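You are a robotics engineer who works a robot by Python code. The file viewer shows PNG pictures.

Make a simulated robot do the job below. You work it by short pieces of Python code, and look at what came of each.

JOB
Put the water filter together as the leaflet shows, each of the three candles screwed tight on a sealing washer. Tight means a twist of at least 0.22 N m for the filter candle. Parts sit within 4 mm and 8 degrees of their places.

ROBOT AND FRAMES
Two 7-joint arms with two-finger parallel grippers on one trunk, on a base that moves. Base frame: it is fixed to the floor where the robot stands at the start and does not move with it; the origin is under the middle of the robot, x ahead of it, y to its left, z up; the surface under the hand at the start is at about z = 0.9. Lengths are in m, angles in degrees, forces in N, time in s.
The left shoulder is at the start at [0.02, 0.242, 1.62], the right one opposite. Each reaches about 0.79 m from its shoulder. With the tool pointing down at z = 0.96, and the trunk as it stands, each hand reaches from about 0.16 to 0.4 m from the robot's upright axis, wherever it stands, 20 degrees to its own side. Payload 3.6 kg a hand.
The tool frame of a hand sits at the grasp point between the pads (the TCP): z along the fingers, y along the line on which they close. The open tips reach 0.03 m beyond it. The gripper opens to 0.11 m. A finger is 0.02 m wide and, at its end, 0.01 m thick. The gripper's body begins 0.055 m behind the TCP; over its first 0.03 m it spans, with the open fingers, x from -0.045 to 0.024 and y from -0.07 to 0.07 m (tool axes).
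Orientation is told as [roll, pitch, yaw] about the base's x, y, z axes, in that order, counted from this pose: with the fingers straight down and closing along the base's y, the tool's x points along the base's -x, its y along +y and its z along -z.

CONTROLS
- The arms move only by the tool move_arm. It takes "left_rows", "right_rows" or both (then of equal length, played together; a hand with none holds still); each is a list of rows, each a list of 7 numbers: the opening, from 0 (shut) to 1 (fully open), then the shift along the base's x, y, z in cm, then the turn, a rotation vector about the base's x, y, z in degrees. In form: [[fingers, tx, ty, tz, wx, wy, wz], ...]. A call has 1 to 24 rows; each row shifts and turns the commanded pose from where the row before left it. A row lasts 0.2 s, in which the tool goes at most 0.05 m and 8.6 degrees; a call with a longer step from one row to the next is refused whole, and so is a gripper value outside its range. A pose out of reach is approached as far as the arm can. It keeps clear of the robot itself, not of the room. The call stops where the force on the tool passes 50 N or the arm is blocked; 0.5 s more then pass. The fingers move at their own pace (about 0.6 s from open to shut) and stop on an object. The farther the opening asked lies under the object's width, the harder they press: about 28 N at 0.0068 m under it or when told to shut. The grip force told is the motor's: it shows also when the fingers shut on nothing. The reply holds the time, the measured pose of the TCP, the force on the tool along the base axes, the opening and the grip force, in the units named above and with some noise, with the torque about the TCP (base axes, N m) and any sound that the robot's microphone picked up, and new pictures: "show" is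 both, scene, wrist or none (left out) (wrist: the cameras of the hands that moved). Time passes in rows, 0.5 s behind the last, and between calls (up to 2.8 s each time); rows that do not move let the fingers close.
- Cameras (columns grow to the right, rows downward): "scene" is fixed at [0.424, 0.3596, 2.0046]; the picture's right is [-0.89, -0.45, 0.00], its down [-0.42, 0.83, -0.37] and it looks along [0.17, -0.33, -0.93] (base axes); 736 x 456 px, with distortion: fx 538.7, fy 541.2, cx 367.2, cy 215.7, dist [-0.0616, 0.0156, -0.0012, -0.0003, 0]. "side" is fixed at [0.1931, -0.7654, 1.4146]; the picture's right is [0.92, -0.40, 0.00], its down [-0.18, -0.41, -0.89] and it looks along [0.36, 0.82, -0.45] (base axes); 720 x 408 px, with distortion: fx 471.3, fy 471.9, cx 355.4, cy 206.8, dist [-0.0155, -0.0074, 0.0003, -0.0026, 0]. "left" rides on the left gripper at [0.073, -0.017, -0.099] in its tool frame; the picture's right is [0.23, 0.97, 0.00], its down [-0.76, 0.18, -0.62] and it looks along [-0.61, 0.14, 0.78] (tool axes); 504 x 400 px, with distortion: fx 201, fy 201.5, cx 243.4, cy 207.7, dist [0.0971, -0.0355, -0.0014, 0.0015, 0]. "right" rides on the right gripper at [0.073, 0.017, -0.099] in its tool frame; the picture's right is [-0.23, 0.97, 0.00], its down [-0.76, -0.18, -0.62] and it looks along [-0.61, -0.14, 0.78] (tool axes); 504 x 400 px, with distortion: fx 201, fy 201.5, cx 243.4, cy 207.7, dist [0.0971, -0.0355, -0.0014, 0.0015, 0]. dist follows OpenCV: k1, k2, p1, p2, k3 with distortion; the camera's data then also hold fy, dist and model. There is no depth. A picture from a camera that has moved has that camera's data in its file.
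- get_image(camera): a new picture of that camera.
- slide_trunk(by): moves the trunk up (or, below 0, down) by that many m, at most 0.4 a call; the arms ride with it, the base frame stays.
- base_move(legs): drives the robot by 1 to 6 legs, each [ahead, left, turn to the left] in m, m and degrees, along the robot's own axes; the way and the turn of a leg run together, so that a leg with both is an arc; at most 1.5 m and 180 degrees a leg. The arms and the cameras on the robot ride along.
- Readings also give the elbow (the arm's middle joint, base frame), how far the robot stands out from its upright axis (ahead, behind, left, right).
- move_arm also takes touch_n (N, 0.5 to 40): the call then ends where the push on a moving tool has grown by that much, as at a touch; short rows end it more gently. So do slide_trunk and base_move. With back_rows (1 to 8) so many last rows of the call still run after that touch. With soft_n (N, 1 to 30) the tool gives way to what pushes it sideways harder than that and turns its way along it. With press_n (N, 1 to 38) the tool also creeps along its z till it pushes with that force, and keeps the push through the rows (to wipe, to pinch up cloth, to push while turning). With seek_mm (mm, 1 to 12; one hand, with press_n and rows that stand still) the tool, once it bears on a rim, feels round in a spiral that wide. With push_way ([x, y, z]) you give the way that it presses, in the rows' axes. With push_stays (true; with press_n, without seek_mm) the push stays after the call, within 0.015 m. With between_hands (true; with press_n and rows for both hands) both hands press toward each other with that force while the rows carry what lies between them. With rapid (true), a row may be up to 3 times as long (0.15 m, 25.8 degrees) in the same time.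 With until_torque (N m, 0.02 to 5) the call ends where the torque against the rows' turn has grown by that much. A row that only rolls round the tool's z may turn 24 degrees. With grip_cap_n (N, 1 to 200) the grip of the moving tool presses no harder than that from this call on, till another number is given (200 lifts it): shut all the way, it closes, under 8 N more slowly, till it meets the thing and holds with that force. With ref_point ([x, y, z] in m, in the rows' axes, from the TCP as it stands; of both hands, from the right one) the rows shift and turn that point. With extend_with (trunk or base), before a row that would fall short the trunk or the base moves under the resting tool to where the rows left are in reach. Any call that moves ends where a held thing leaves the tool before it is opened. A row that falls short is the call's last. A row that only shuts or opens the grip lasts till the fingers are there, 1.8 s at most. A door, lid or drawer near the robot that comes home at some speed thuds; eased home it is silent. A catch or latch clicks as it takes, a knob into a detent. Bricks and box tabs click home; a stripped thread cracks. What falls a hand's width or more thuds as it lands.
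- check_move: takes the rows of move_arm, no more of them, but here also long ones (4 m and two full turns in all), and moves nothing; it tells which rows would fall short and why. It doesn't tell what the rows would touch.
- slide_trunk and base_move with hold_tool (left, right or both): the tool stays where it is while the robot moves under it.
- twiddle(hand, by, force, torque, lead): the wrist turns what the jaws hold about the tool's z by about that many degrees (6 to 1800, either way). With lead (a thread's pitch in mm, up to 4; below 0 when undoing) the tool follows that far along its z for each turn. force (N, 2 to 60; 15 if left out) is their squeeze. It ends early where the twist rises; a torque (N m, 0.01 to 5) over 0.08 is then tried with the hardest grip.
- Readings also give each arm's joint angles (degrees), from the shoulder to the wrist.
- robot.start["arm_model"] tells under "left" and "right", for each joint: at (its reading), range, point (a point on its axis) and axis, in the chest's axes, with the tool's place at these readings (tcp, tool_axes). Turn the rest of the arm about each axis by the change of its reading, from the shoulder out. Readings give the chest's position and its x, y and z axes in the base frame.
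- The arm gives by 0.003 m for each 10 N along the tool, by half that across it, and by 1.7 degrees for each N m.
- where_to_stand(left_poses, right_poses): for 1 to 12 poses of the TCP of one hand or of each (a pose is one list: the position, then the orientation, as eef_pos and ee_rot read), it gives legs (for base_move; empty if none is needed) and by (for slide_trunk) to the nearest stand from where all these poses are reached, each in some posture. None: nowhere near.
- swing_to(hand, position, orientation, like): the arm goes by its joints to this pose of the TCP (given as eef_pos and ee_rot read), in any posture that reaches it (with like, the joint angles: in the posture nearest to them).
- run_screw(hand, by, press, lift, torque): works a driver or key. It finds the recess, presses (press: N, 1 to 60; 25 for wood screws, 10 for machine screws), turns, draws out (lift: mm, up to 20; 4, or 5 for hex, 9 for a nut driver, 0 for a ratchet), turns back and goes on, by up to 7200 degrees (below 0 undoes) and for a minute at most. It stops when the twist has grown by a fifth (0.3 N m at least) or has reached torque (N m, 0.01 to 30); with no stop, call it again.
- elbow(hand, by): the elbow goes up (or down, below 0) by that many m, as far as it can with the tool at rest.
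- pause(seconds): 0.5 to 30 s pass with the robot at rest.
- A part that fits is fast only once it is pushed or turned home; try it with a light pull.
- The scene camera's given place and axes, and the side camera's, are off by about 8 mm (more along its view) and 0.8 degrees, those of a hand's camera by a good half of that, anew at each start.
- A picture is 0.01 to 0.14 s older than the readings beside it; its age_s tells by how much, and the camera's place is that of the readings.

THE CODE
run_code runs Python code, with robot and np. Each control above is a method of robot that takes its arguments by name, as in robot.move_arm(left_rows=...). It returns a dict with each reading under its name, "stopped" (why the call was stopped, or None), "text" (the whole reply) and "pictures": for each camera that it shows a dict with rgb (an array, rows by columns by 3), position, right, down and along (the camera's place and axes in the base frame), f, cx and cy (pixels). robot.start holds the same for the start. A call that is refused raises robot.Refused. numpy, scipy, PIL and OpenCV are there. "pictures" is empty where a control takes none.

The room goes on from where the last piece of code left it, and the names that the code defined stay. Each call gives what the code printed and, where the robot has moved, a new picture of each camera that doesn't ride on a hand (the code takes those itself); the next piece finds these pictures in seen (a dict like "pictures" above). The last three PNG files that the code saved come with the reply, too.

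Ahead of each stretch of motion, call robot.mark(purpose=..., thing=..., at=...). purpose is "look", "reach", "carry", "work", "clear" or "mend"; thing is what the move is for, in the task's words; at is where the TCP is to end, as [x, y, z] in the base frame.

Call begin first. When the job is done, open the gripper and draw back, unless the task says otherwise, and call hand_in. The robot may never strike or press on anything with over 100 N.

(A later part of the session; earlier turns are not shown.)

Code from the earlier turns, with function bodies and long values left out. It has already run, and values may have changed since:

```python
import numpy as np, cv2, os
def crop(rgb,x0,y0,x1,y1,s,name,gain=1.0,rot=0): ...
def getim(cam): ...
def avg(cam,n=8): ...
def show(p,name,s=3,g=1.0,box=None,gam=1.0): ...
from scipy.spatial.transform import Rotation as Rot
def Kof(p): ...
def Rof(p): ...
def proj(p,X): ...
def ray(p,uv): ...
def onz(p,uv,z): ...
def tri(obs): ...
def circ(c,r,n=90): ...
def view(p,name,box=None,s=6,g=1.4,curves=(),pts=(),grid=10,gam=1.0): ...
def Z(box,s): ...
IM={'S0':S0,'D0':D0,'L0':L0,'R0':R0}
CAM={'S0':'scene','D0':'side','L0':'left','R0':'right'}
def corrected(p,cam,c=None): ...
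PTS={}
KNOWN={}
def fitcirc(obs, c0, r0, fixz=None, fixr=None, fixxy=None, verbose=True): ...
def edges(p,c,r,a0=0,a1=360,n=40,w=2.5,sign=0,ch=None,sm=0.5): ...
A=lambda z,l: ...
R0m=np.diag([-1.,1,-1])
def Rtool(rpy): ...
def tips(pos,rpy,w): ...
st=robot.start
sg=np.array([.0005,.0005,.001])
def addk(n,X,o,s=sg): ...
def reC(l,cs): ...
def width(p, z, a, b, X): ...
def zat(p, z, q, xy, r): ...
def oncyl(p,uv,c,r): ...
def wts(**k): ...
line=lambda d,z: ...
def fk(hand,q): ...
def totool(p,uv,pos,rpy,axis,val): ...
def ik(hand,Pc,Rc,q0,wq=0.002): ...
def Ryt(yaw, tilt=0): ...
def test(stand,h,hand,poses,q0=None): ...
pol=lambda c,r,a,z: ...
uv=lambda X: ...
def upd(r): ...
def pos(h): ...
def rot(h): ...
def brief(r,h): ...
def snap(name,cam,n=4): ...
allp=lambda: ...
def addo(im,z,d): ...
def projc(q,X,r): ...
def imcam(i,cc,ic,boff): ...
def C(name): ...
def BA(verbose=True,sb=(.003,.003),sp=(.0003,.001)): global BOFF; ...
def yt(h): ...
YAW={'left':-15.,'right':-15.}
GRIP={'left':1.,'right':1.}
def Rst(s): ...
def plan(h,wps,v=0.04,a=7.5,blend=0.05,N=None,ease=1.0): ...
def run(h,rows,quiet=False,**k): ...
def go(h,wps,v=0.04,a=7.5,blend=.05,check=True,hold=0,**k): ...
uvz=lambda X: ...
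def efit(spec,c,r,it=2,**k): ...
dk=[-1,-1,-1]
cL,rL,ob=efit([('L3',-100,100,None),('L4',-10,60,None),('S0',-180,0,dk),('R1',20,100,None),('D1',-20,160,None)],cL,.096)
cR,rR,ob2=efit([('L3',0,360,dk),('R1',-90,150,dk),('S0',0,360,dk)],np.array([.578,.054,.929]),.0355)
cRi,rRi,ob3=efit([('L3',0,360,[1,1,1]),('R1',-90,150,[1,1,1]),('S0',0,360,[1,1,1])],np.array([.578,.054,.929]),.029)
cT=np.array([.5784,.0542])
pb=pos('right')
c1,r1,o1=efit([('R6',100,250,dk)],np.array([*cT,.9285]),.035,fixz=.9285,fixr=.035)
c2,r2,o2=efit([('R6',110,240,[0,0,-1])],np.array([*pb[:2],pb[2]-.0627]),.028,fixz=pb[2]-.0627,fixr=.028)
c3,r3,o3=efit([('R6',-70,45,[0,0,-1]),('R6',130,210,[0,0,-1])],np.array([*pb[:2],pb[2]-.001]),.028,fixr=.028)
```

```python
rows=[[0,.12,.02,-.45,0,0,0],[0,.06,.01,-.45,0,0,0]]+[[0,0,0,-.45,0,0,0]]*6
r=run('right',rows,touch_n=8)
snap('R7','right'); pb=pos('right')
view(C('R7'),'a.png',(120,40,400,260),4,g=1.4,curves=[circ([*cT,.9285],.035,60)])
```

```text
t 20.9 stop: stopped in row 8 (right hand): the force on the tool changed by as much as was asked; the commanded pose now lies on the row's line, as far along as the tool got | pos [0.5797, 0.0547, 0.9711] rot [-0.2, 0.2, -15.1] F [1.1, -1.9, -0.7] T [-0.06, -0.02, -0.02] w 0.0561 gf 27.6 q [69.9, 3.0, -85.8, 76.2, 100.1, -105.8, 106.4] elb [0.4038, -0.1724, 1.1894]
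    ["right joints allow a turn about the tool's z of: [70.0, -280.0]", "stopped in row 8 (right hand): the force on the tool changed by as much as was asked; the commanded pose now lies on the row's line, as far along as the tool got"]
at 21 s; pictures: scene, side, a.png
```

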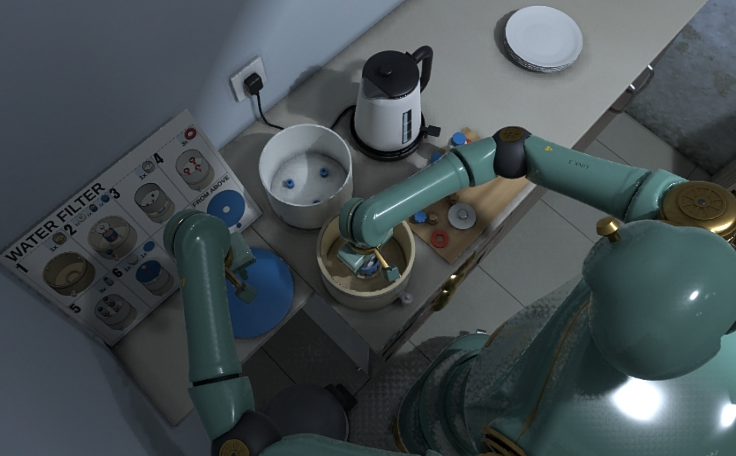

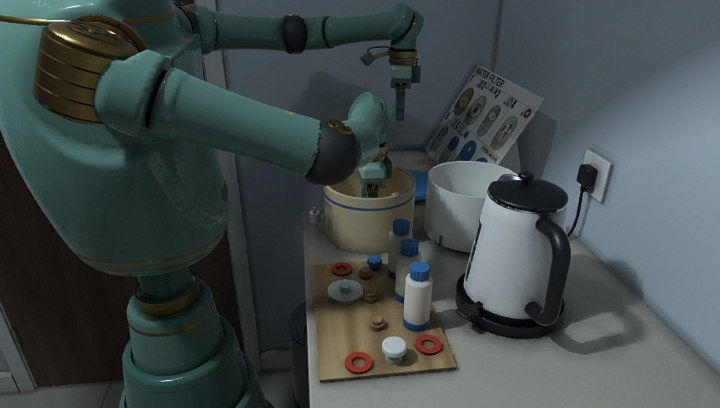

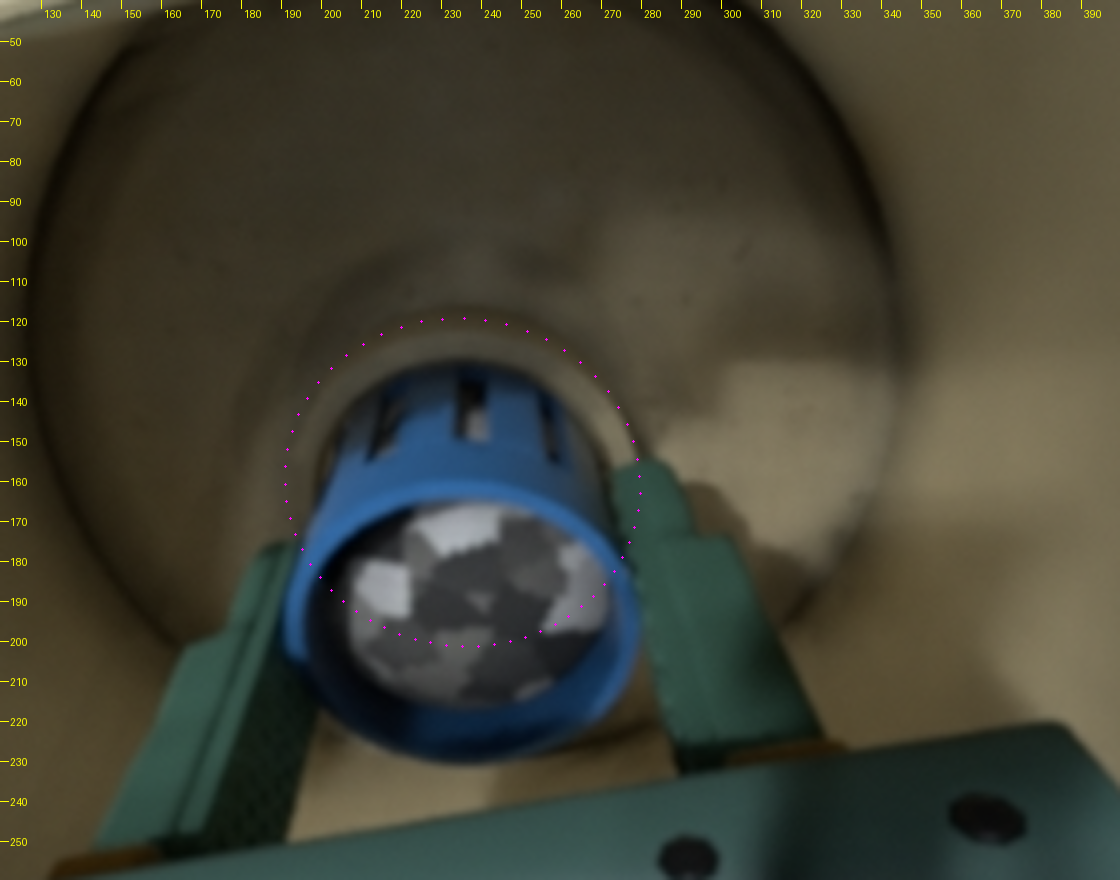

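```python
robot.mark(purpose='clear',thing='mineral basket',at=[.578,.054,1.07])
r=run('right',[[.68,0,0,0,0,0,0]],quiet=True)
Cp=PTS['caph']
robot.mark(purpose='reach',thing='basket cap',at=[float(Cp[0]),float(Cp[1]),.949])
r=go('right',[dict(p=[*pos('right')[:2],1.085],b=.04),dict(p=[Cp[0]+.005,Cp[1]+.01,1.075],g=.42,b=.06),dict(p=[Cp[0],Cp[1],.98])],hold=1)
snap('R8','right'); snap('S8','scene')
view(C('R8'),'a.png',(120,40,400,260),4,g=1.4,pts=allp(),curves=[circ(PTS['capd'],.031,60),circ(Cp,.009,30)])
view(C('S8'),'b.png',(310,195,425,315),8,g=1.6,curves=[circ([*cT,.9705],.028,40),circ(cL,rL)])
```

```text
t 24.6 stop: None | pos [0.4422, -0.1464, 0.9792] rot [-0.1, 0.0, -15.0] F [0.5, -0.4, 0.4] T [-0.01, 0.03, 0.02] w 0.0457 gf 0.0 q [63.3, 48.3, -82.7, 120.3, 98.1, -105.0, 104.3] elb [0.261, -0.368, 1.2]
    ["right joints allow a turn about the tool's z of: [70.0, -280.0]"]
   err mm [ 1.  -1.8 -0.8] rows 13
at 25 s; pictures: scene, side, a.png, b.png
```

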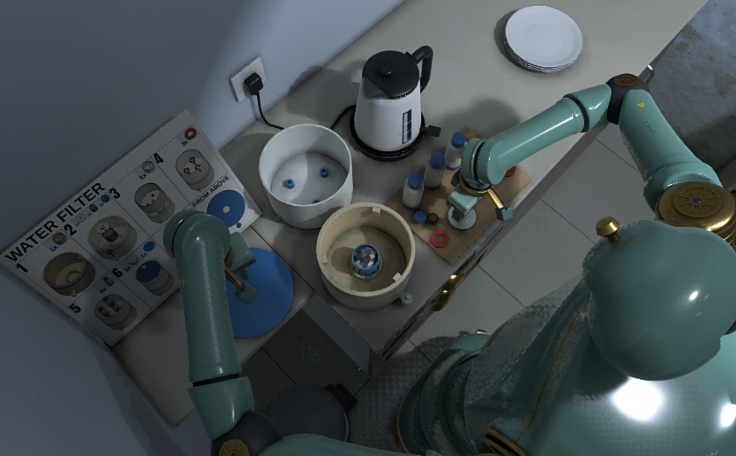

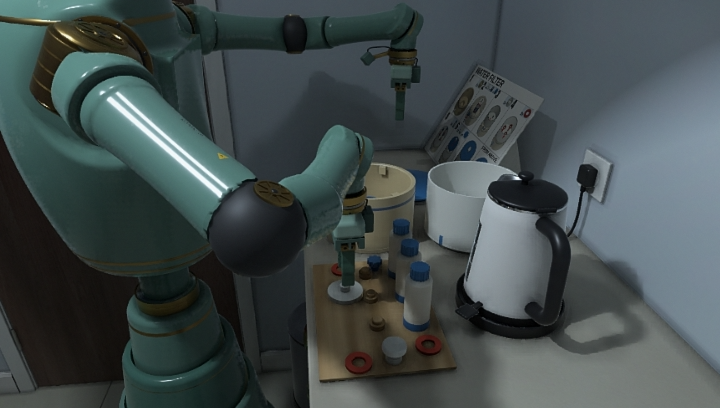

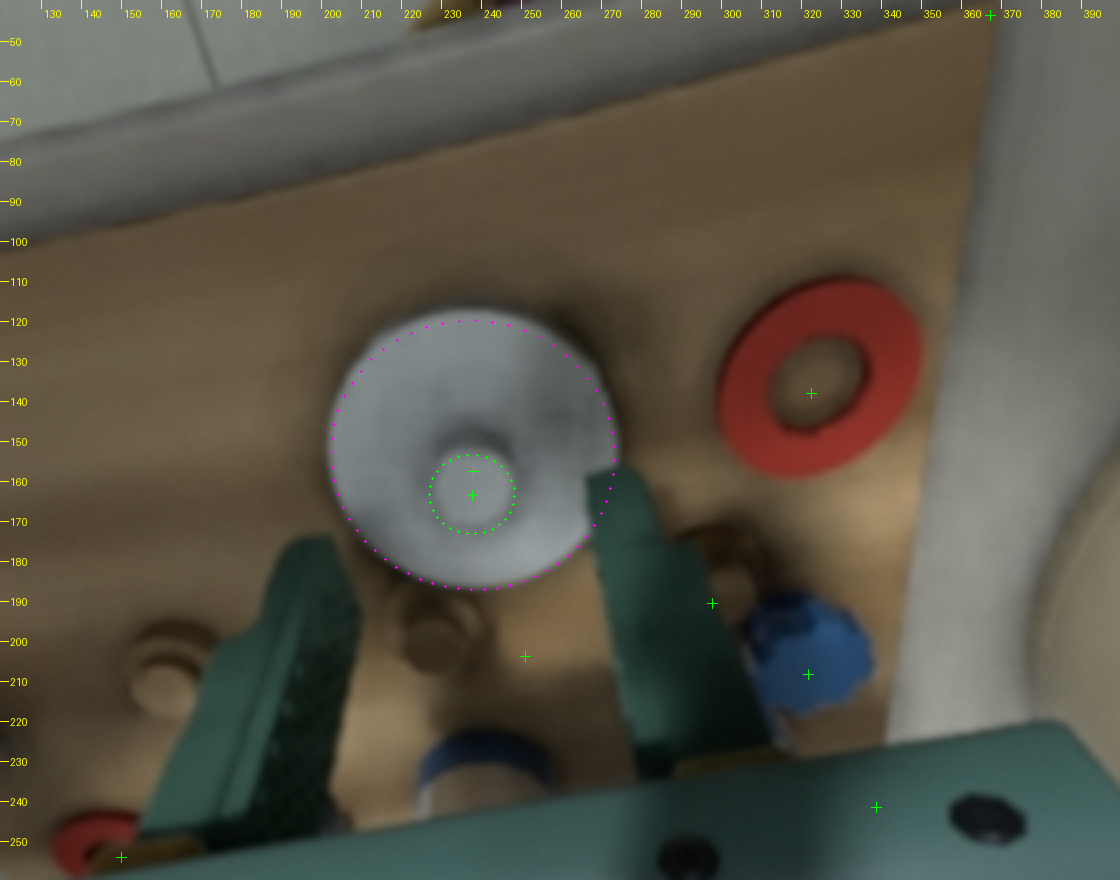

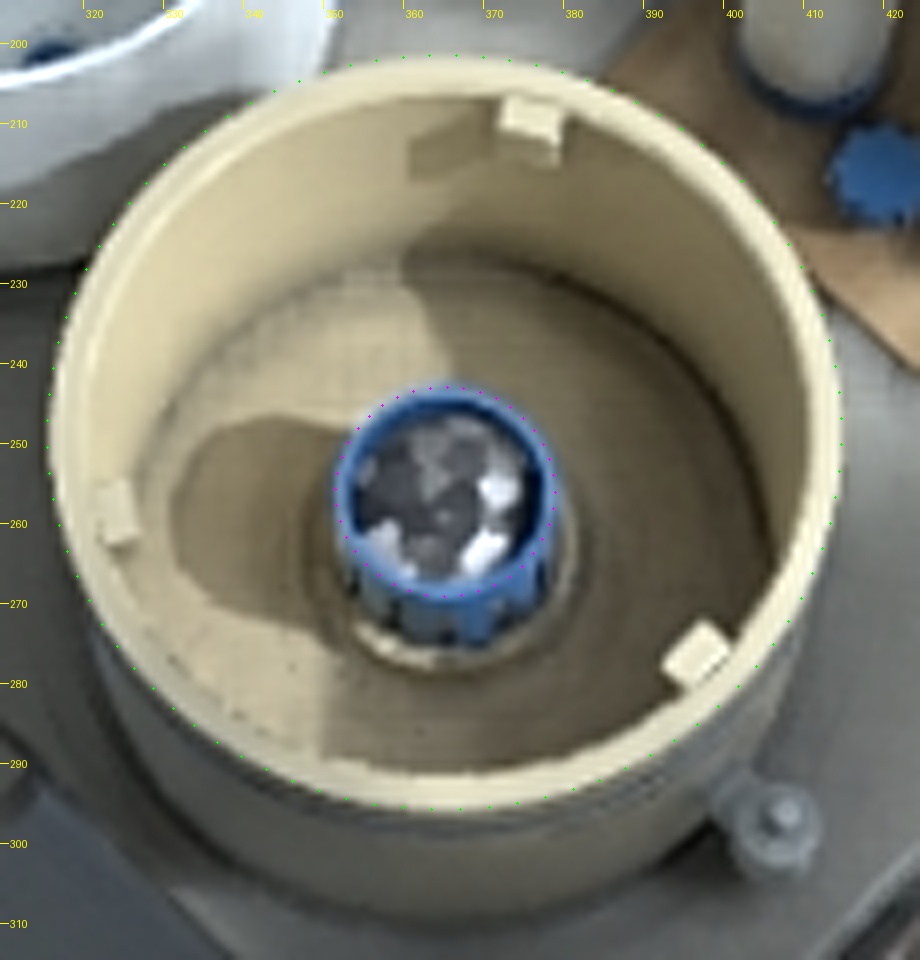

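```python
za_=Z((120,40),4)
addo('R8',za_,dict(caph=(473,487),w1=(820,377),bNL=(997,8)))
addo('R5',za_,dict(caph=(1027,388),w2=(176,534)))
addo('L5',Z((0,0),3),dict(lidpin=(702,410),lug1=(53,120)))
BA(verbose=1,sb=(1e-5,1e-5)); Cp=PTS['caph']; print(Cp,PTS['capd'],PTS['w1'],PTS['tapknob'],PTS['stem'])
r=go('right',[dict(p=[Cp[0],Cp[1],PTS['capd'][2]+.0325],g=.33)],v=.015)
if not r['stopped']: r=run('right',[[0,0,0,0,0,0,0]])
snap('R9','right'); pb=pos('right')
view(C('R9'),'a.png',(160,90,320,240),7,g=1.4,curves=[circ([*pb[:2],PTS['capd'][2]],.031,60),circ([*pb[:2],Cp[2]],.009,30)])
```

```text
cost 79.33420155913008 BOFF [-0. -0. -0.] [0. 0. 0.]
scene [  3.   -3.1 -14.3] [-0.52 -0.01  0.9 ]
side [  1.3  -6.3 -10.4] [ 0.38  0.32 -0.27]
left [-1.   2.   7.5] [-0.02  0.27 -0.12]
right [ 3.1  0.5 -4.8] [ 0.49 -0.47 -0.37]
S0 rms 0.26 [] [0. 0. 0. 0. 0. 0.]
D0 rms 0.23 [] [0. 0. 0. 0. 0. 0.]
R0 rms 0.33 [('bNL', [-0.1, 1.2])] [ 0.4 -0.1  0.1  0.2 -1.3 -0.6]
L0 rms 0.20 [] [-0.2 -0.1 -0.  -0.4  0.5 -0.3]
R1 rms 0.21 [] [0.  0.2 0.2 1.  0.1 0.1]
R3 rms 0.28 [] [-0.6 -0.3 -0.4 -1.3  1.1  0.3]
R4 rms 0.31 [] [ 0.6 -0.4 -0.2 -0.9 -1.4  0.1]
L3 rms 0.24 [] [ 0.3  0.   0.1  0.3 -0.7 -0.1]
R8 rms 0.25 [] [-0.1  0.3  0.1  0.6  0.2  0.1]
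R5 rms 0.24 [] [-0.3  0.3  0.1  0.5  0.7 -0.2]
L4 rms 0.15 [] [-0.1  0.  -0.  -0.   0.2  0.2]
L5 rms 0.05 [] [-0.   0.1  0.   0.2  0.1  0.1]
[ 0.4403 -0.1441  0.9271] [ 0.4404 -0.1438  0.9165] [ 0.4617 -0.0737  0.9115] [ 0.5208 -0.0948  0.9296] [0.4653 0.0888 0.9649]
t 26.0 stop: None | pos [0.4407, -0.1429, 0.95] rot [0.3, 0.4, -15.1] F [0.3, 0.6, 0.0] T [0.02, 0.0, -0.04] w 0.0357 gf 0.0 q [59.5, 47.3, -83.2, 117.6, 93.1, -101.5, 101.6] elb [0.254, -0.3648, 1.182]
    ["right joints allow a turn about the tool's z of: [70.0, -270.0]"]
   err mm [0.4 1.2 1. ] rows 4
t 26.8 stop: None | pos [0.4409, -0.1413, 0.9503] rot [0.3, 0.4, -15.1] F [0.2, 0.3, -0.4] T [0.01, -0.06, 0.03] w 0.016 gf 28.1 q [59.6, 47.3, -83.2, 117.5, 93.3, -101.6, 101.6] elb [0.2537, -0.3606, 1.1811]
    ["right joints allow a turn about the tool's z of: [70.0, -270.0]"]
at 27 s; pictures: scene, side, a.png
```

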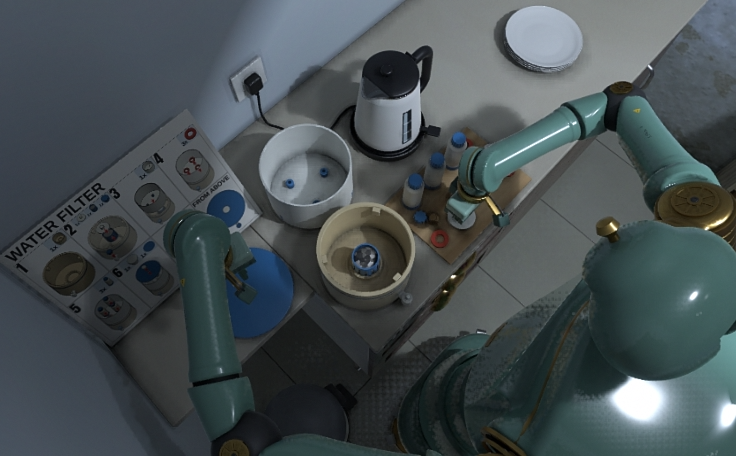

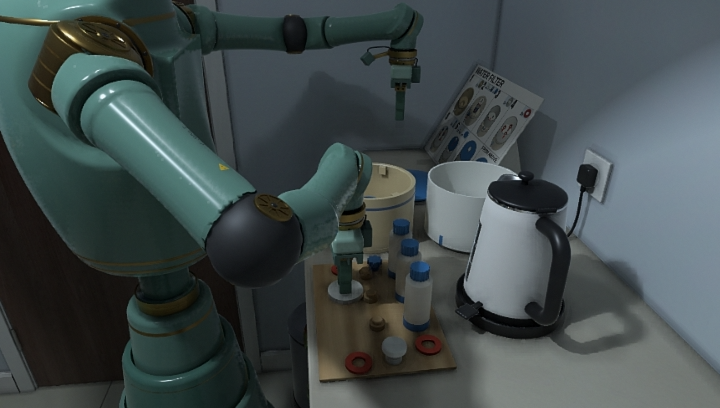

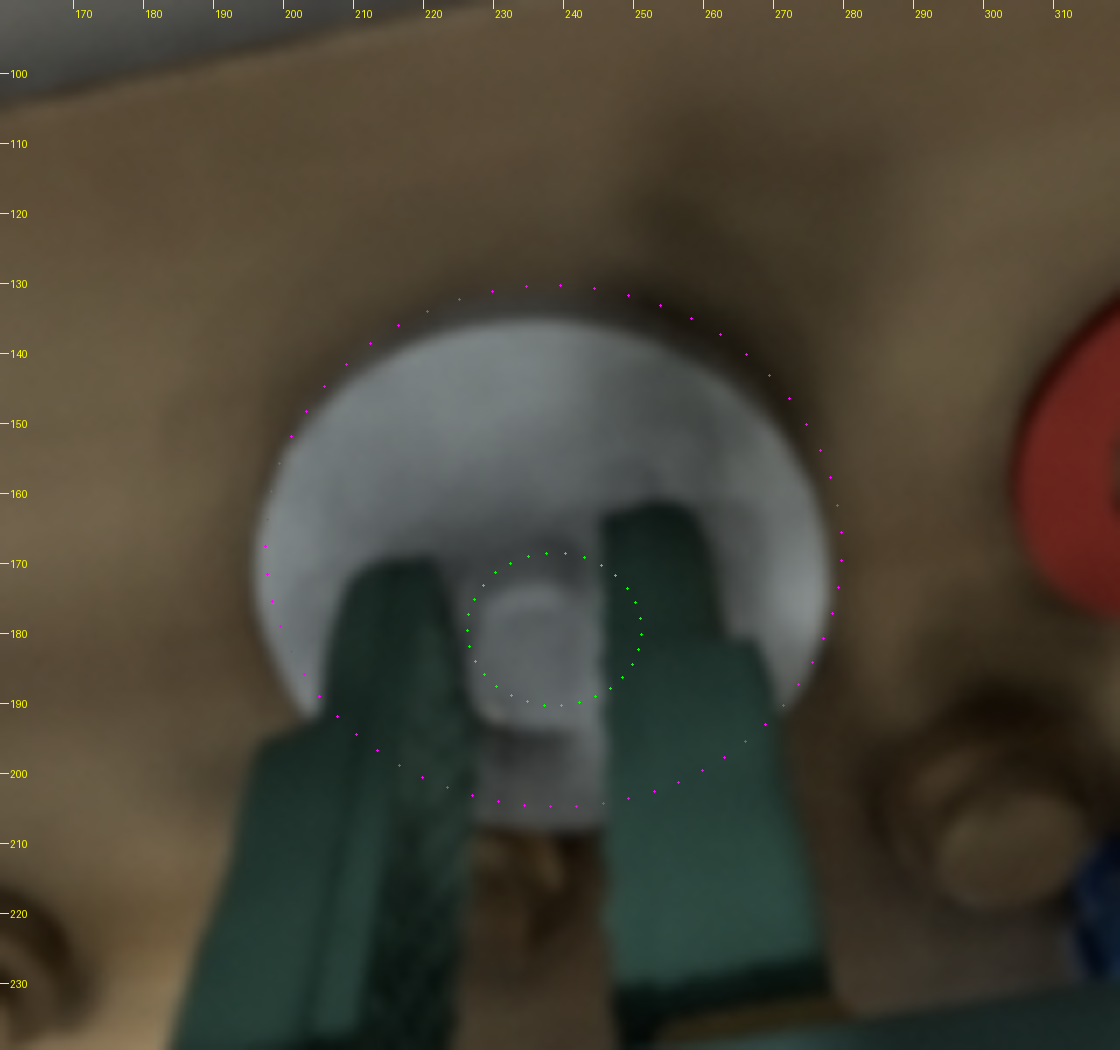

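```python
def inhand(c,h='right'): return rot(h).T@(np.array(c)-pos(h))
c1,r1,o1=efit([('R9',80,260,dk)],np.array([pb[0]+.003,pb[1]-.002,.9165]),.031,fixz=.9165)
off=inhand(c1); print(off)
def tcp_for(X,off,yaw,tilt=0): return np.array(X)-Ryt(yaw,tilt)@off
robot.mark(purpose='carry',thing='basket cap',at=[.576,.055,1.008])
tg=tcp_for([.5784,.0545,.9705+.011+.012],off,-15); print(tg)
r=go('right',[dict(p=[.45,-.13,1.095],b=.06),dict(p=[tg[0],tg[1],1.095],b=.04),dict(p=tg)],hold=3)
snap('R10','right'); IM['Ra10']=IM['R10']; pb=pos('right')
cc=pb+rot('right')@off
view(C('R10'),'a.png',(160,70,320,240),7,g=1.4,curves=[circ(cc,r1,60),circ([.5784,.0545,.9705],.028,40),circ([.5784,.0545,.9285],.035,40)])
```

```text
c [ 0.4431 -0.144   0.9165] r 0.0312 rms 0.13
[-0.0031 -0.0022  0.0338]
[0.576  0.0575 1.0273]
t 29.8 stop: None | pos [0.5744, 0.057, 1.0283] rot [-0.1, -0.1, -15.0] F [-0.3, -0.6, -0.1] T [-0.01, 0.0, -0.02] w 0.016 gf 27.9 q [76.3, 4.4, -85.2, 82.4, 108.6, -111.0, 112.9] elb [0.4142, -0.1814, 1.2209]
    ["right joints allow a turn about the tool's z of: [60.0, -300.0]"]
   err mm [-1.6 -0.5  1. ] rows 15
at 30 s; pictures: scene, side, a.png
```

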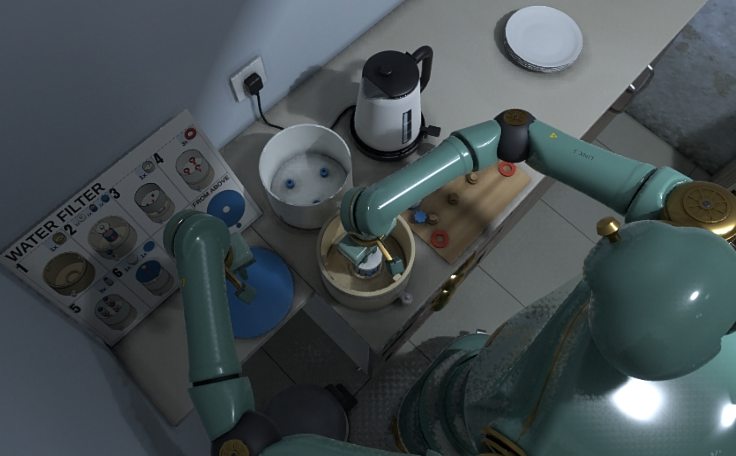

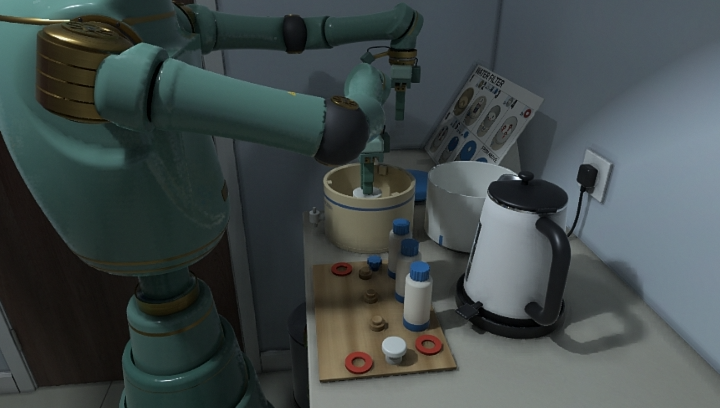

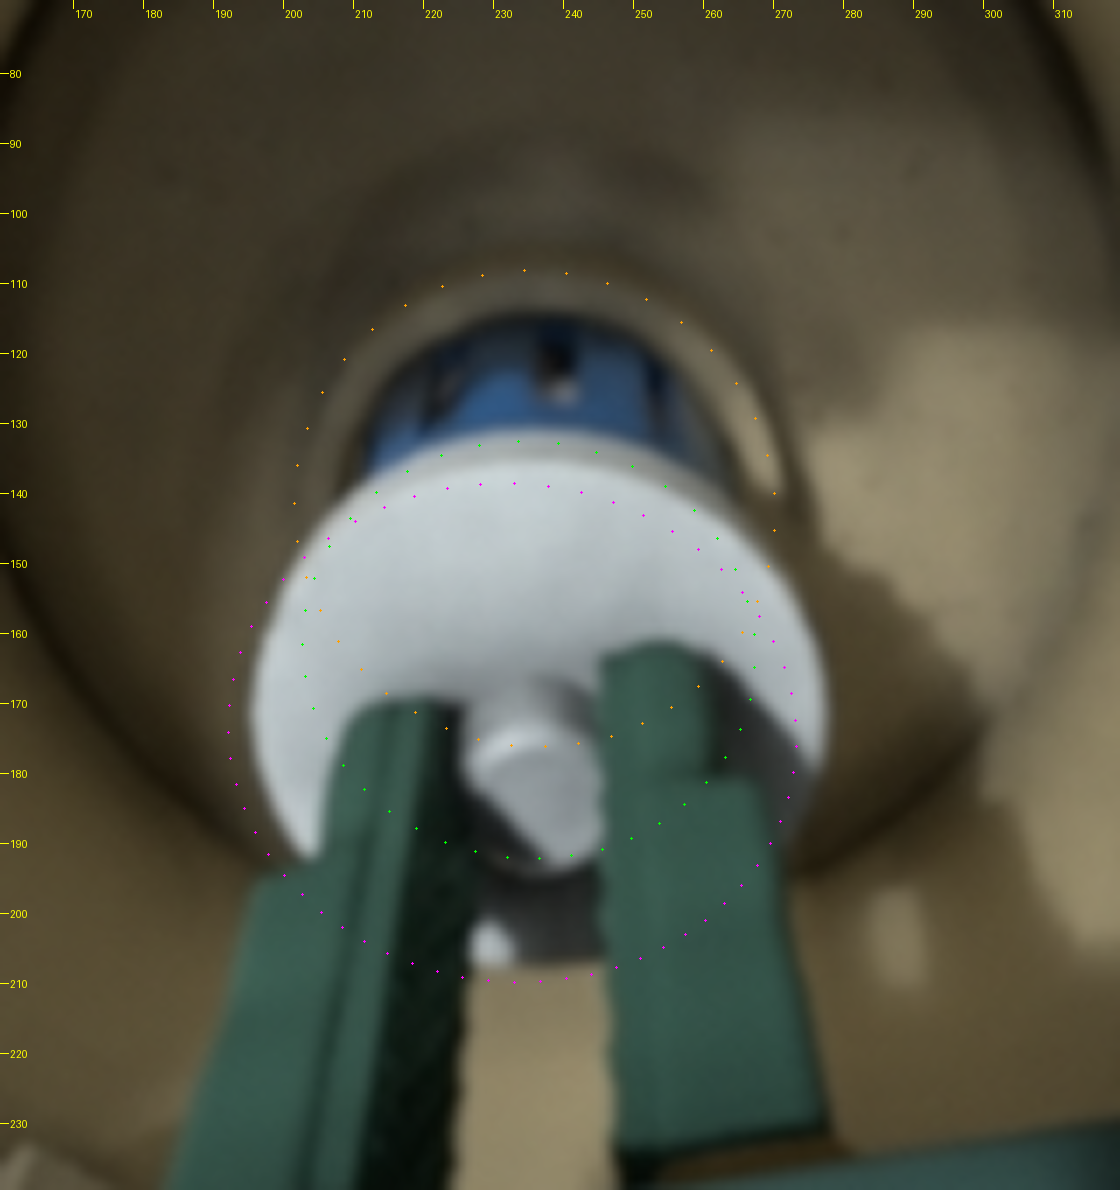

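```python
g=robot.get_image(camera='right'); print(g['text'],g['taken'])
Tc={}
for h in('left','right'):
    p=robot.start['pictures'][h]; R=Rtool(st[h+'_ee_rot']); Tc[h]=(R.T@(p['position']-np.array(st[h+'_eef_pos'])),Rof(p)@R); print(Tc[h])
def tcp_of(p,h):
    R=Rof(p).T@Tc[h][1]; return p['position']-R@Tc[h][0],R
for i in IM:
    if CAM[i]=='right':
        X,R=tcp_of(IM[i],'right'); print(i,X,np.round(Rot.from_matrix(R@R0m.T).as_euler('xyz',degrees=True),2))
for j in range(4):
    X,R=tcp_of(robot.get_image(camera='right')['pictures']['right'],'right'); print(X)
```

```text
taken 
(array([ 0.0732, -0.0151, -0.097 ]), array([[ 0.2237,  0.9747, -0.0033],
       [-0.7629,  0.173 , -0.6229],
       [-0.6066,  0.1419,  0.7823]]))
(array([ 0.0732,  0.0166, -0.0981]), array([[-0.2262,  0.9741,  0.0011],
       [-0.762 , -0.1763, -0.6231],
       [-0.6067, -0.1418,  0.7822]]))
R0 [ 0.3677 -0.1857  1.1787] [ 0.   0.  -0.1]
R1 [ 0.4543 -0.1378  1.1788] [ -0.01   0.09 -15.32]
R2 [ 0.4543 -0.1389  1.0801] [  0.11  -0.01 -15.3 ]
R3 [ 0.4543 -0.1391  1.0798] [  0.12  -0.02 -15.34]
R4 [ 0.4168 -0.2406  1.0217] [  0.21   0.21 -15.17]
R5 [ 0.4153 -0.2396  0.9683] [ -0.     0.23 -15.18]
R6 [0.5761 0.0563 1.0029] [ -0.07   0.21 -15.25]
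R7 [0.581  0.0554 0.9725] [ -0.28   0.01 -15.22]
R8 [ 0.4406 -0.1436  0.9812] [ -0.07  -0.08 -15.1 ]
R9 [ 0.4421 -0.1426  0.9507] [  0.3    0.37 -15.11]
R10 [0.5753 0.0594 1.0285] [  0.03  -0.06 -15.05]
Traceback (most recent call last):
  File "code32", line 9, in <module>
    if CAM[i]=='right':
       ~~~^^^
KeyError: 'Ra10'
at 30 s; pictures: none, as the robot has not moved
```

```python
IM.pop('Ra10',None)
reads={'R0':[0.3677,-0.1857,1.1787],'R1':[0.4542,-0.1391,1.1782],'R2':[0.4527,-0.1398,1.0788],'R4':[0.4155,-0.241,1.0209],'R5':[0.4147,-0.2421,0.9682],'R6':[0.5775,0.0544,1.0019],'R7':[0.5797,0.0547,0.9711],'R8':[0.4422,-0.1464,0.9792],'R9':[0.4409,-0.1413,0.9503],'R10':[0.5744,0.057,1.0283],
'L0':[0.3873,0.1411,1.2737],'L1':[0.5588,0.1707,1.2717],'L2':[0.5564,0.1699,1.1733],'L4':[0.69,0.2851,1.1416],'L5':[0.752,0.2426,1.1185]}
def nomR(sy):
    al=np.array([-.6067,-.1420*sy,.7822]); al/=np.linalg.norm(al); ri=np.cross([0,0,1.],al); ri/=np.linalg.norm(ri); ri*=np.sign(ri[1]); return np.array([ri,np.cross(al,ri),al])
Tc={'right':(np.array([.073,.0171,-.099]),nomR(1)),'left':(np.array([.073,-.0171,-.099]),nomR(-1))}
E=[]
for i,x in reads.items():
    X,R=tcp_of(IM[i],CAM[i]); e=R.T@(IM[i]['position']-np.array(x)); E.append(e*[1,1 if CAM[i]=='right' else -1,1]); print(i,e,np.round(Rot.from_matrix(R@R0m.T).as_euler('xyz',degrees=True),2))
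print(np.mean(E,0),np.std(E,0))
```

```text
R0 [ 0.0732  0.0166 -0.0981] [-0.06  0.01  0.  ]
R1 [ 0.0735  0.0179 -0.0987] [ -0.07   0.11 -15.22]
R2 [ 0.0719  0.0179 -0.0994] [  0.05   0.   -15.2 ]
R4 [ 0.0721  0.0173 -0.0989] [  0.15   0.22 -15.07]
R5 [ 0.0733  0.0192 -0.0982] [ -0.06   0.24 -15.08]
R6 [ 0.0751  0.0181 -0.0991] [ -0.13   0.22 -15.15]
R7 [ 0.0722  0.0176 -0.0995] [ -0.34   0.03 -15.12]
R8 [ 0.0755  0.0189 -0.1001] [ -0.13  -0.06 -15.  ]
R9 [ 0.0717  0.0156 -0.0986] [  0.24   0.38 -15.01]
R10 [ 0.0729  0.0192 -0.0983] [ -0.03  -0.05 -14.95]
L0 [ 0.0732 -0.0151 -0.097 ] [ 0.08 -0.05 -0.05]
L1 [ 0.0729 -0.0153 -0.0977] [  0.     0.1  -15.33]
L2 [ 0.0732 -0.016  -0.098 ] [ -0.     0.08 -15.14]
L4 [ 0.074  -0.0161 -0.0975] [ -0.28   0.21 -29.97]
L5 [ 0.0753 -0.0159 -0.0982] [  0.01   0.17 -30.02]
[ 0.0733  0.0171 -0.0985] [0.0012 0.0014 0.0008]
at 30 s; pictures: none, as the robot has not moved
```

```python
POSE={}
def sync(h):
    p=robot.get_image(camera=h)['pictures'][h]; POSE[h]=tcp_of(p,h)
def pos(h): return POSE[h][0].copy()
def rot(h): return POSE[h][1].copy()
sync('left'); sync('right')
def tipsR(X,R,w=.11): return np.array([X+R@np.array([x,sy*yy,.03]) for sy in(-1,1) for yy in(w/2,w/2+.01) for x in(-.01,.01)])
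tr=tipsR(*tcp_of(IM['R0'],'right')); tl=tipsR(*tcp_of(IM['L0'],'left'))
for j in(0,1,4,5): KNOWN['lt%d'%j]=(tl[j],sg); KNOWN['rt%d'%j]=(tr[j],sg)
KNOWN['rt23']=((tr[2]+tr[3])/2+[0,.0007,0],sg); KNOWN['rt67']=((tr[6]+tr[7])/2-[0,.0007,0],sg)
BA(verbose=2,sb=(1e-5,1e-5),sp=(.0002,.0007))
def run(h,rows,quiet=False,**k):
    r=upd(robot.move_arm(**{h+'_rows':[[float(x) for x in w] for w in rows]},**k)); GRIP[h]=rows[-1][0]; sync(h)
    y=yt(h)[0]; ex=YAW[h]+(sum(w[6] for w in rows) if not r['stopped'] else 0); YAW[h]=y+360*np.round((ex-y)/360)
    if not quiet: brief(r,h); print('   tcp',pos(h),np.round(yt(h),2))
    return r
pb=pos('right'); print(pb)
c1,r1,o1=efit([('R9',80,260,dk)],np.array([.4431,-.144,.9165]),.031,fixz=PTS['capd'][2])
X9,R9=tcp_of(IM['R9'],'right'); off=R9.T@(c1-X9); print('off',off,'cap now',pb+rot('right')@off)
c2,r2,o2=efit([('R10',100,250,dk)],np.array([*cT,.9285]),.035,fixz=.9285,fixr=.035)
cR,rR,ob2=efit([('L3',0,360,dk),('R1',-90,150,dk),('S0',0,360,dk),('R6',100,250,dk),('R7',110,240,dk),('R10',100,250,dk)],np.array([.578,.054,.929]),.035)
cL,rL,ob=efit([('L3',-100,100,None),('L4',-10,60,None),('S8',-180,180,dk),('R1',20,100,None),('D1',-20,160,None)],cL,.096)
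```

```text
cost 89.81047649228833 BOFF [-0. -0. -0.] [0. 0. 0.]
scene [  2.5  -2.3 -16. ] [-0.51 -0.01  0.97]
side [  2.3  -5.2 -11.8] [ 0.38  0.39 -0.25]
left [1.4 1.1 9. ] [-0.07  0.48 -0.01]
right [ 2.5 -0.2 -4.1] [ 0.47 -0.57 -0.33]
S0 rms 0.27 [] [0. 0. 0. 0. 0. 0.]
D0 rms 0.24 [] [0. 0. 0. 0. 0. 0.]
R0 rms 0.33 [('bNL', [-0.0, 1.2])] [ 0.2 -0.   0.1  0.2 -1.  -0.4]
L0 rms 0.20 [] [-0.1 -0.1 -0.  -0.4  0.4 -0.1]
R1 rms 0.22 [] [0.  0.2 0.1 1.  0.  0.1]
R3 rms 0.30 [] [-0.4 -0.3 -0.3 -1.4  1.2  0.3]
R4 rms 0.36 [('caph', [0.2, -1.1])] [ 0.5 -0.3 -0.1 -0.7 -1.2 -0.1]
L3 rms 0.24 [] [ 0.1  0.   0.   0.3 -0.4  0. ]
R8 rms 0.28 [] [-0.   0.1  0.1  0.4  0.1  0. ]
R5 rms 0.35 [] [-0.2  0.2  0.1  0.4  0.6 -0.1]
L4 rms 0.16 [] [-0.  -0.  -0.  -0.1  0.1  0.1]
L5 rms 0.09 [] [-0.   0.1  0.   0.2  0.   0.1]
cA [ 0.5577 -0.1272  1.0147] [0.6 0.5 0.8]
cB [ 0.5376 -0.1943  1.0148] [0.6 0.5 0.8]
cC [ 0.5179 -0.261   1.0147] [0.6 0.6 0.7]
knob [ 0.4472 -0.3166  0.9321] [0.6 0.7 1. ]
basket [ 0.4147 -0.2412  0.9658] [0.5 0.5 0.9]
w1 [ 0.4615 -0.0736  0.9099] [0.5 0.5 0.8]
w2 [ 0.3957 -0.305   0.9099] [0.5 0.6 0.9]
w3 [ 0.5075 -0.3143  0.9096] [0.8 0.7 0.9]
tapknob [ 0.5209 -0.0946  0.9279] [0.6 0.5 1.1]
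caph [ 0.4402 -0.144   0.9258] [0.5 0.4 0.8]
capd [ 0.4404 -0.1439  0.9149] [0.5 0.5 0.9]
peg1 [ 0.4949 -0.1085  0.9209] [0.6 0.5 1. ]
bFR [ 0.5246 -0.3681  0.9035] [0.8 0.8 1. ]
bNR [ 0.3342 -0.3105  0.9037] [0.6 0.6 0.9]
bNL [ 0.4168 -0.0323  0.9035] [0.5 0.5 1. ]
stem [0.4652 0.0895 0.9631] [0.5 0.5 0.9]
lidpin [0.7744 0.2224 0.9288] [1.  0.7 1.9]
ring [0.5776 0.0554 0.9268] [1.  1.  2.9]
lug0 [0.4989 0.0793 1.0219] [0.5 0.5 0.7]
ccorner [0.47   0.203  0.8979] [1.  1.3 1.6]
bFL [ 0.6105 -0.0887  0.9035] [1.1 0.8 1.1]
lug1 [0.6393 0.1127 1.0217] [0.5 0.6 0.8]
lug2 [ 0.5973 -0.0259  1.0217] [0.7 0.8 0.8]
[0.575  0.059  1.0276]
c [ 0.4432 -0.1444  0.9149] r 0.0313 rms 0.14
off [-0.002  -0.0011  0.0349] cap now [0.5766 0.0574 0.9926]
c [0.5785 0.0557 0.9285] r 0.0350 rms 0.19
c [0.5777 0.0553 0.9275] r 0.0346 rms 0.37
c [0.5785 0.055  1.0224] r 0.0972 rms 0.33
at 30 s; pictures: none, as the robot has not moved
```

```python
rows=[[0,.11,-.14,-.4,0,0,0],[0,.05,-.06,-.4,0,0,0]]+[[0,0,0,-.4,0,0,0]]*5
r=run('right',rows,touch_n=8)
snap('R11','right'); pb=pos('right')
view(C('R11'),'a.png',(160,70,320,240),7,g=1.4,curves=[circ(pb+rot('right')@off,r1,60),circ([.5781,.0554,.9275],.035,40)])
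```

```text
t 31.5 stop: stopped in row 6 (right hand): the force on the tool changed by as much as was asked; the commanded pose now lies on the row's line, as far along as the tool got | pos [0.5778, 0.0542, 1.0127] rot [0.1, -0.1, -14.9] F [-0.2, -0.2, 1.1] T [0.0, -0.03, 0.03] w 0.0161 gf 27.7 q [74.6, 4.6, -85.4, 81.3, 106.2, -109.3, 110.9] elb [0.4123, -0.1829, 1.2133]
    ["right joints allow a turn about the tool's z of: [100.0, -290.0]", "stopped in row 6 (right hand): the force on the tool changed by as much as was asked; the commanded pose now lies on the row's line, as far along as the tool got"]
   tcp [0.577  0.0545 1.0135] [-14.88   0.19   0.17]
at 31 s; pictures: scene, side, a.png
```

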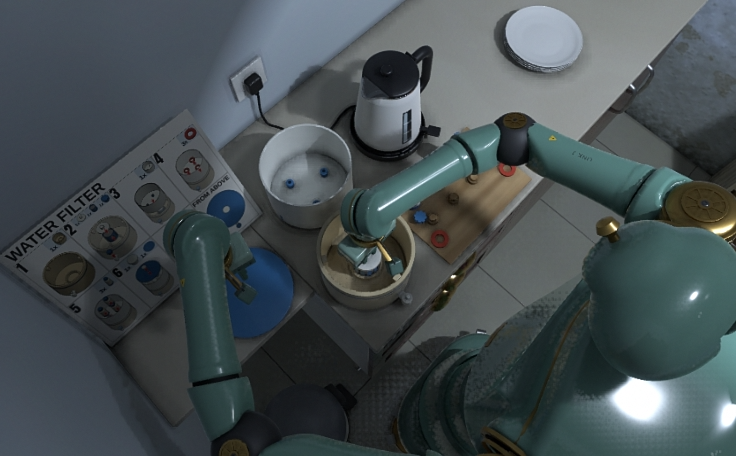

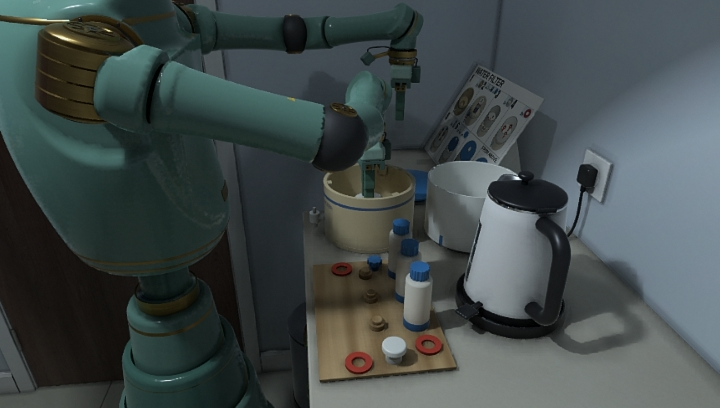

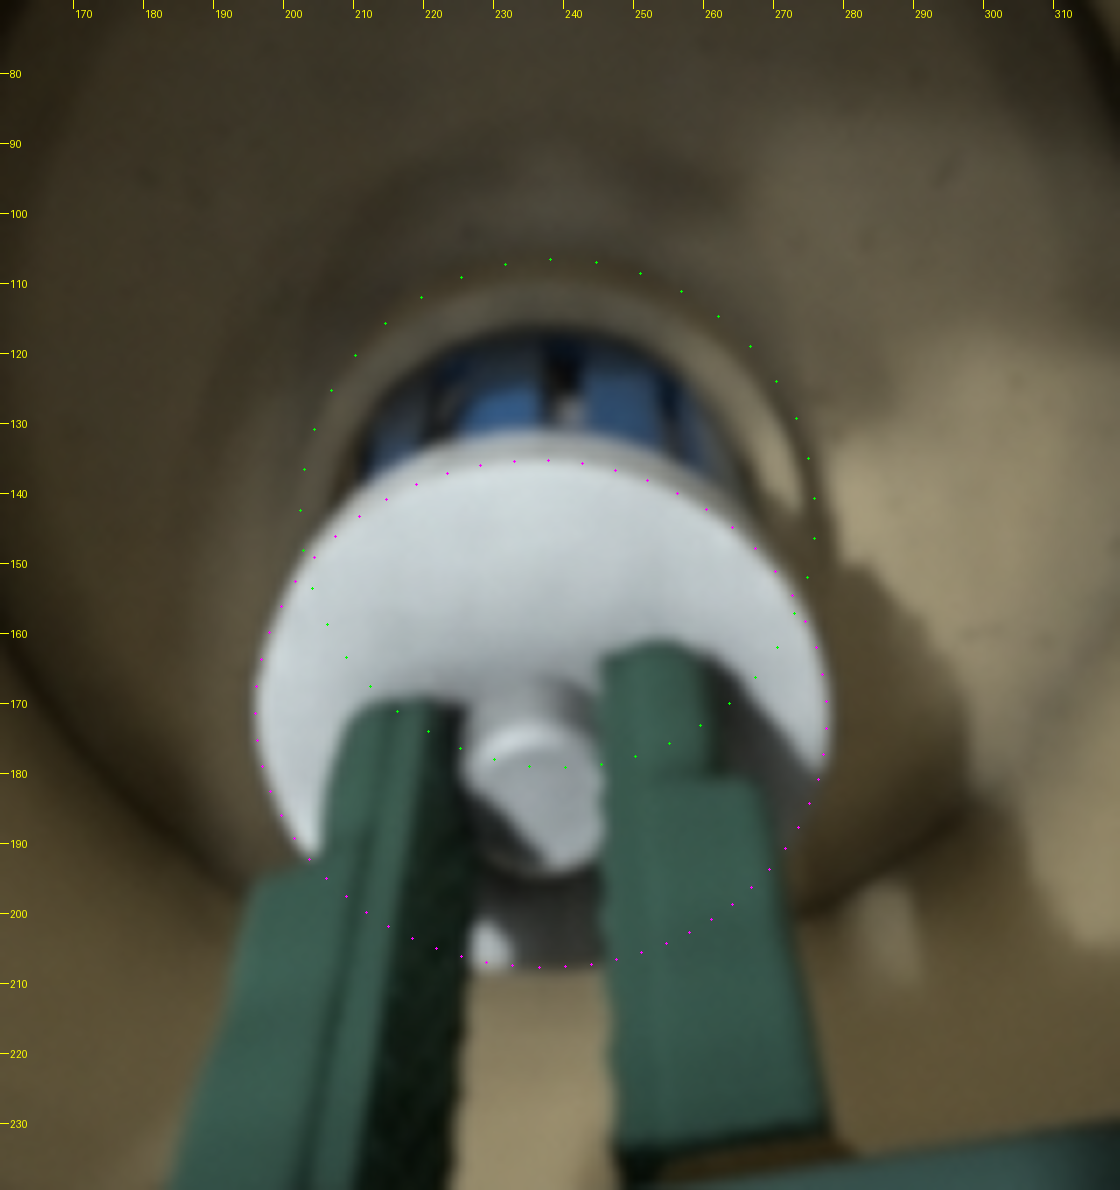

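```python
for i in['R6','R7','R10','R11']:
    c2,r2,o2=efit([(i,100,250,dk)],np.array([.5785,.0555,.9265]),.035,fixz=.9265,fixr=.035,it=3)
    c4,r4,o4=efit([(i,60,120,dk),(i,215,270,dk)],np.array([*cT,.9065]),.087,fixz=.9065,it=3)
print('cap',pb+rot('right')@off)
view(C('R11'),'a.png',(130,20,350,240),5,g=1.6,curves=[circ(c2,.035,60),circ(c4,r4,60),circ([*c2[:2],.9265],.0285,60)])
view(snap('S11','scene'),'b.png',(335,230,400,290),14,g=1.6,curves=[circ([.5781,.0554,.9265],.035,40),circ(pb+rot('right')@off,.031,40)])
```

```text
c [0.5781 0.0545 0.9265] r 0.0350 rms 0.23
c [0.5792 0.054  0.9065] r 0.0867 rms 0.33
c [0.5793 0.0555 0.9265] r 0.0350 rms 0.77
c [0.581  0.0528 0.9065] r 0.0874 rms 0.31
c [0.5788 0.0554 0.9265] r 0.0350 rms 0.21
c [0.5796 0.0549 0.9065] r 0.0859 rms 0.36
c [0.5795 0.053  0.9265] r 0.0350 rms 0.23
c [0.5806 0.0526 0.9065] r 0.0865 rms 0.34
cap [0.5787 0.053  0.9785]
at 31 s; pictures: a.png, b.png
```

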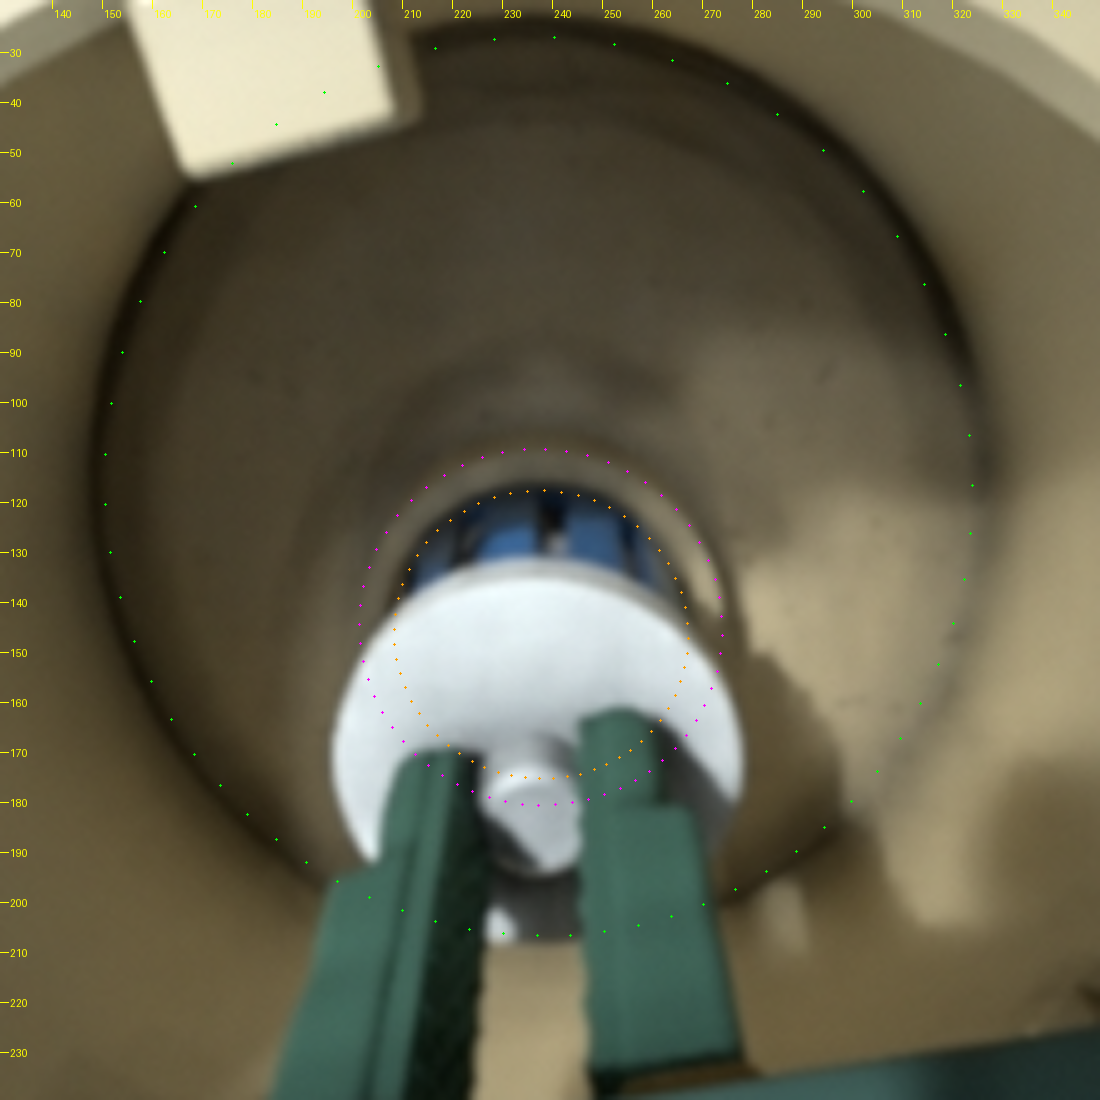

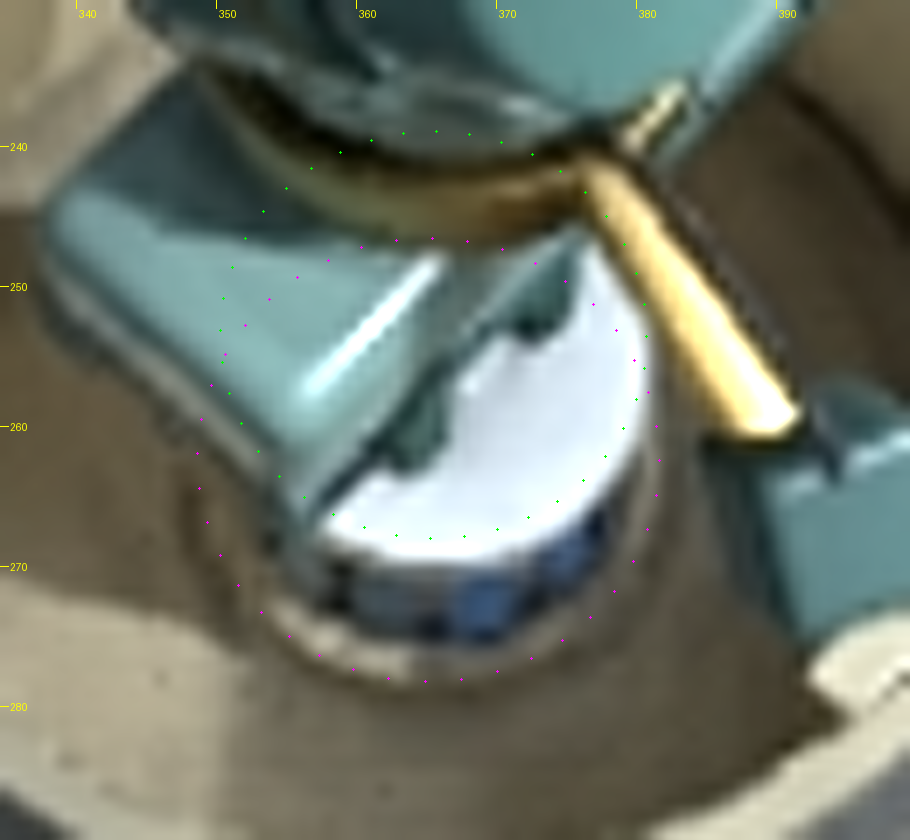

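```python
robot.mark(purpose='work',thing='basket cap',at=[.577,.056,1.005])
r=run('right',[[0,0,0,0,0,0,0]]*3,press_n=22,seek_mm=3)
snap('R12','right'); pb=pos('right')
view(C('R12'),'a.png',(160,70,320,240),7,g=1.4,curves=[circ(pb+rot('right')@off,r1,60),circ([.5785,.055,.9265],.035,40)])
```

```text
t 34.0 stop: stopped in row 3 (right hand): it sank and bears again, or is held from two sides; the commanded pose is now the measured one | pos [0.5791, 0.0557, 1.0075] rot [-0.2, 0.1, -14.8] F [0.9, -0.6, 0.5] T [0.01, -0.05, 0.0] w 0.0165 gf 27.6 q [74.1, 4.1, -85.7, 80.1, 105.5, -108.9, 109.9] elb [0.4113, -0.1798, 1.2094]
    ["right joints allow a turn about the tool's z of: [100.0, -290.0]", 'the right tool went since the first touch: [0.0013, 0.0004, -0.0025]', 'heard: snap', 'stopped in row 3 (right hand): it sank and bears again, or is held from two sides; the commanded pose is now the measured one']
   tcp [0.5779 0.0552 1.0069] [-14.7   -0.06  -0.25]
at 34 s; pictures: scene, side, a.png
```

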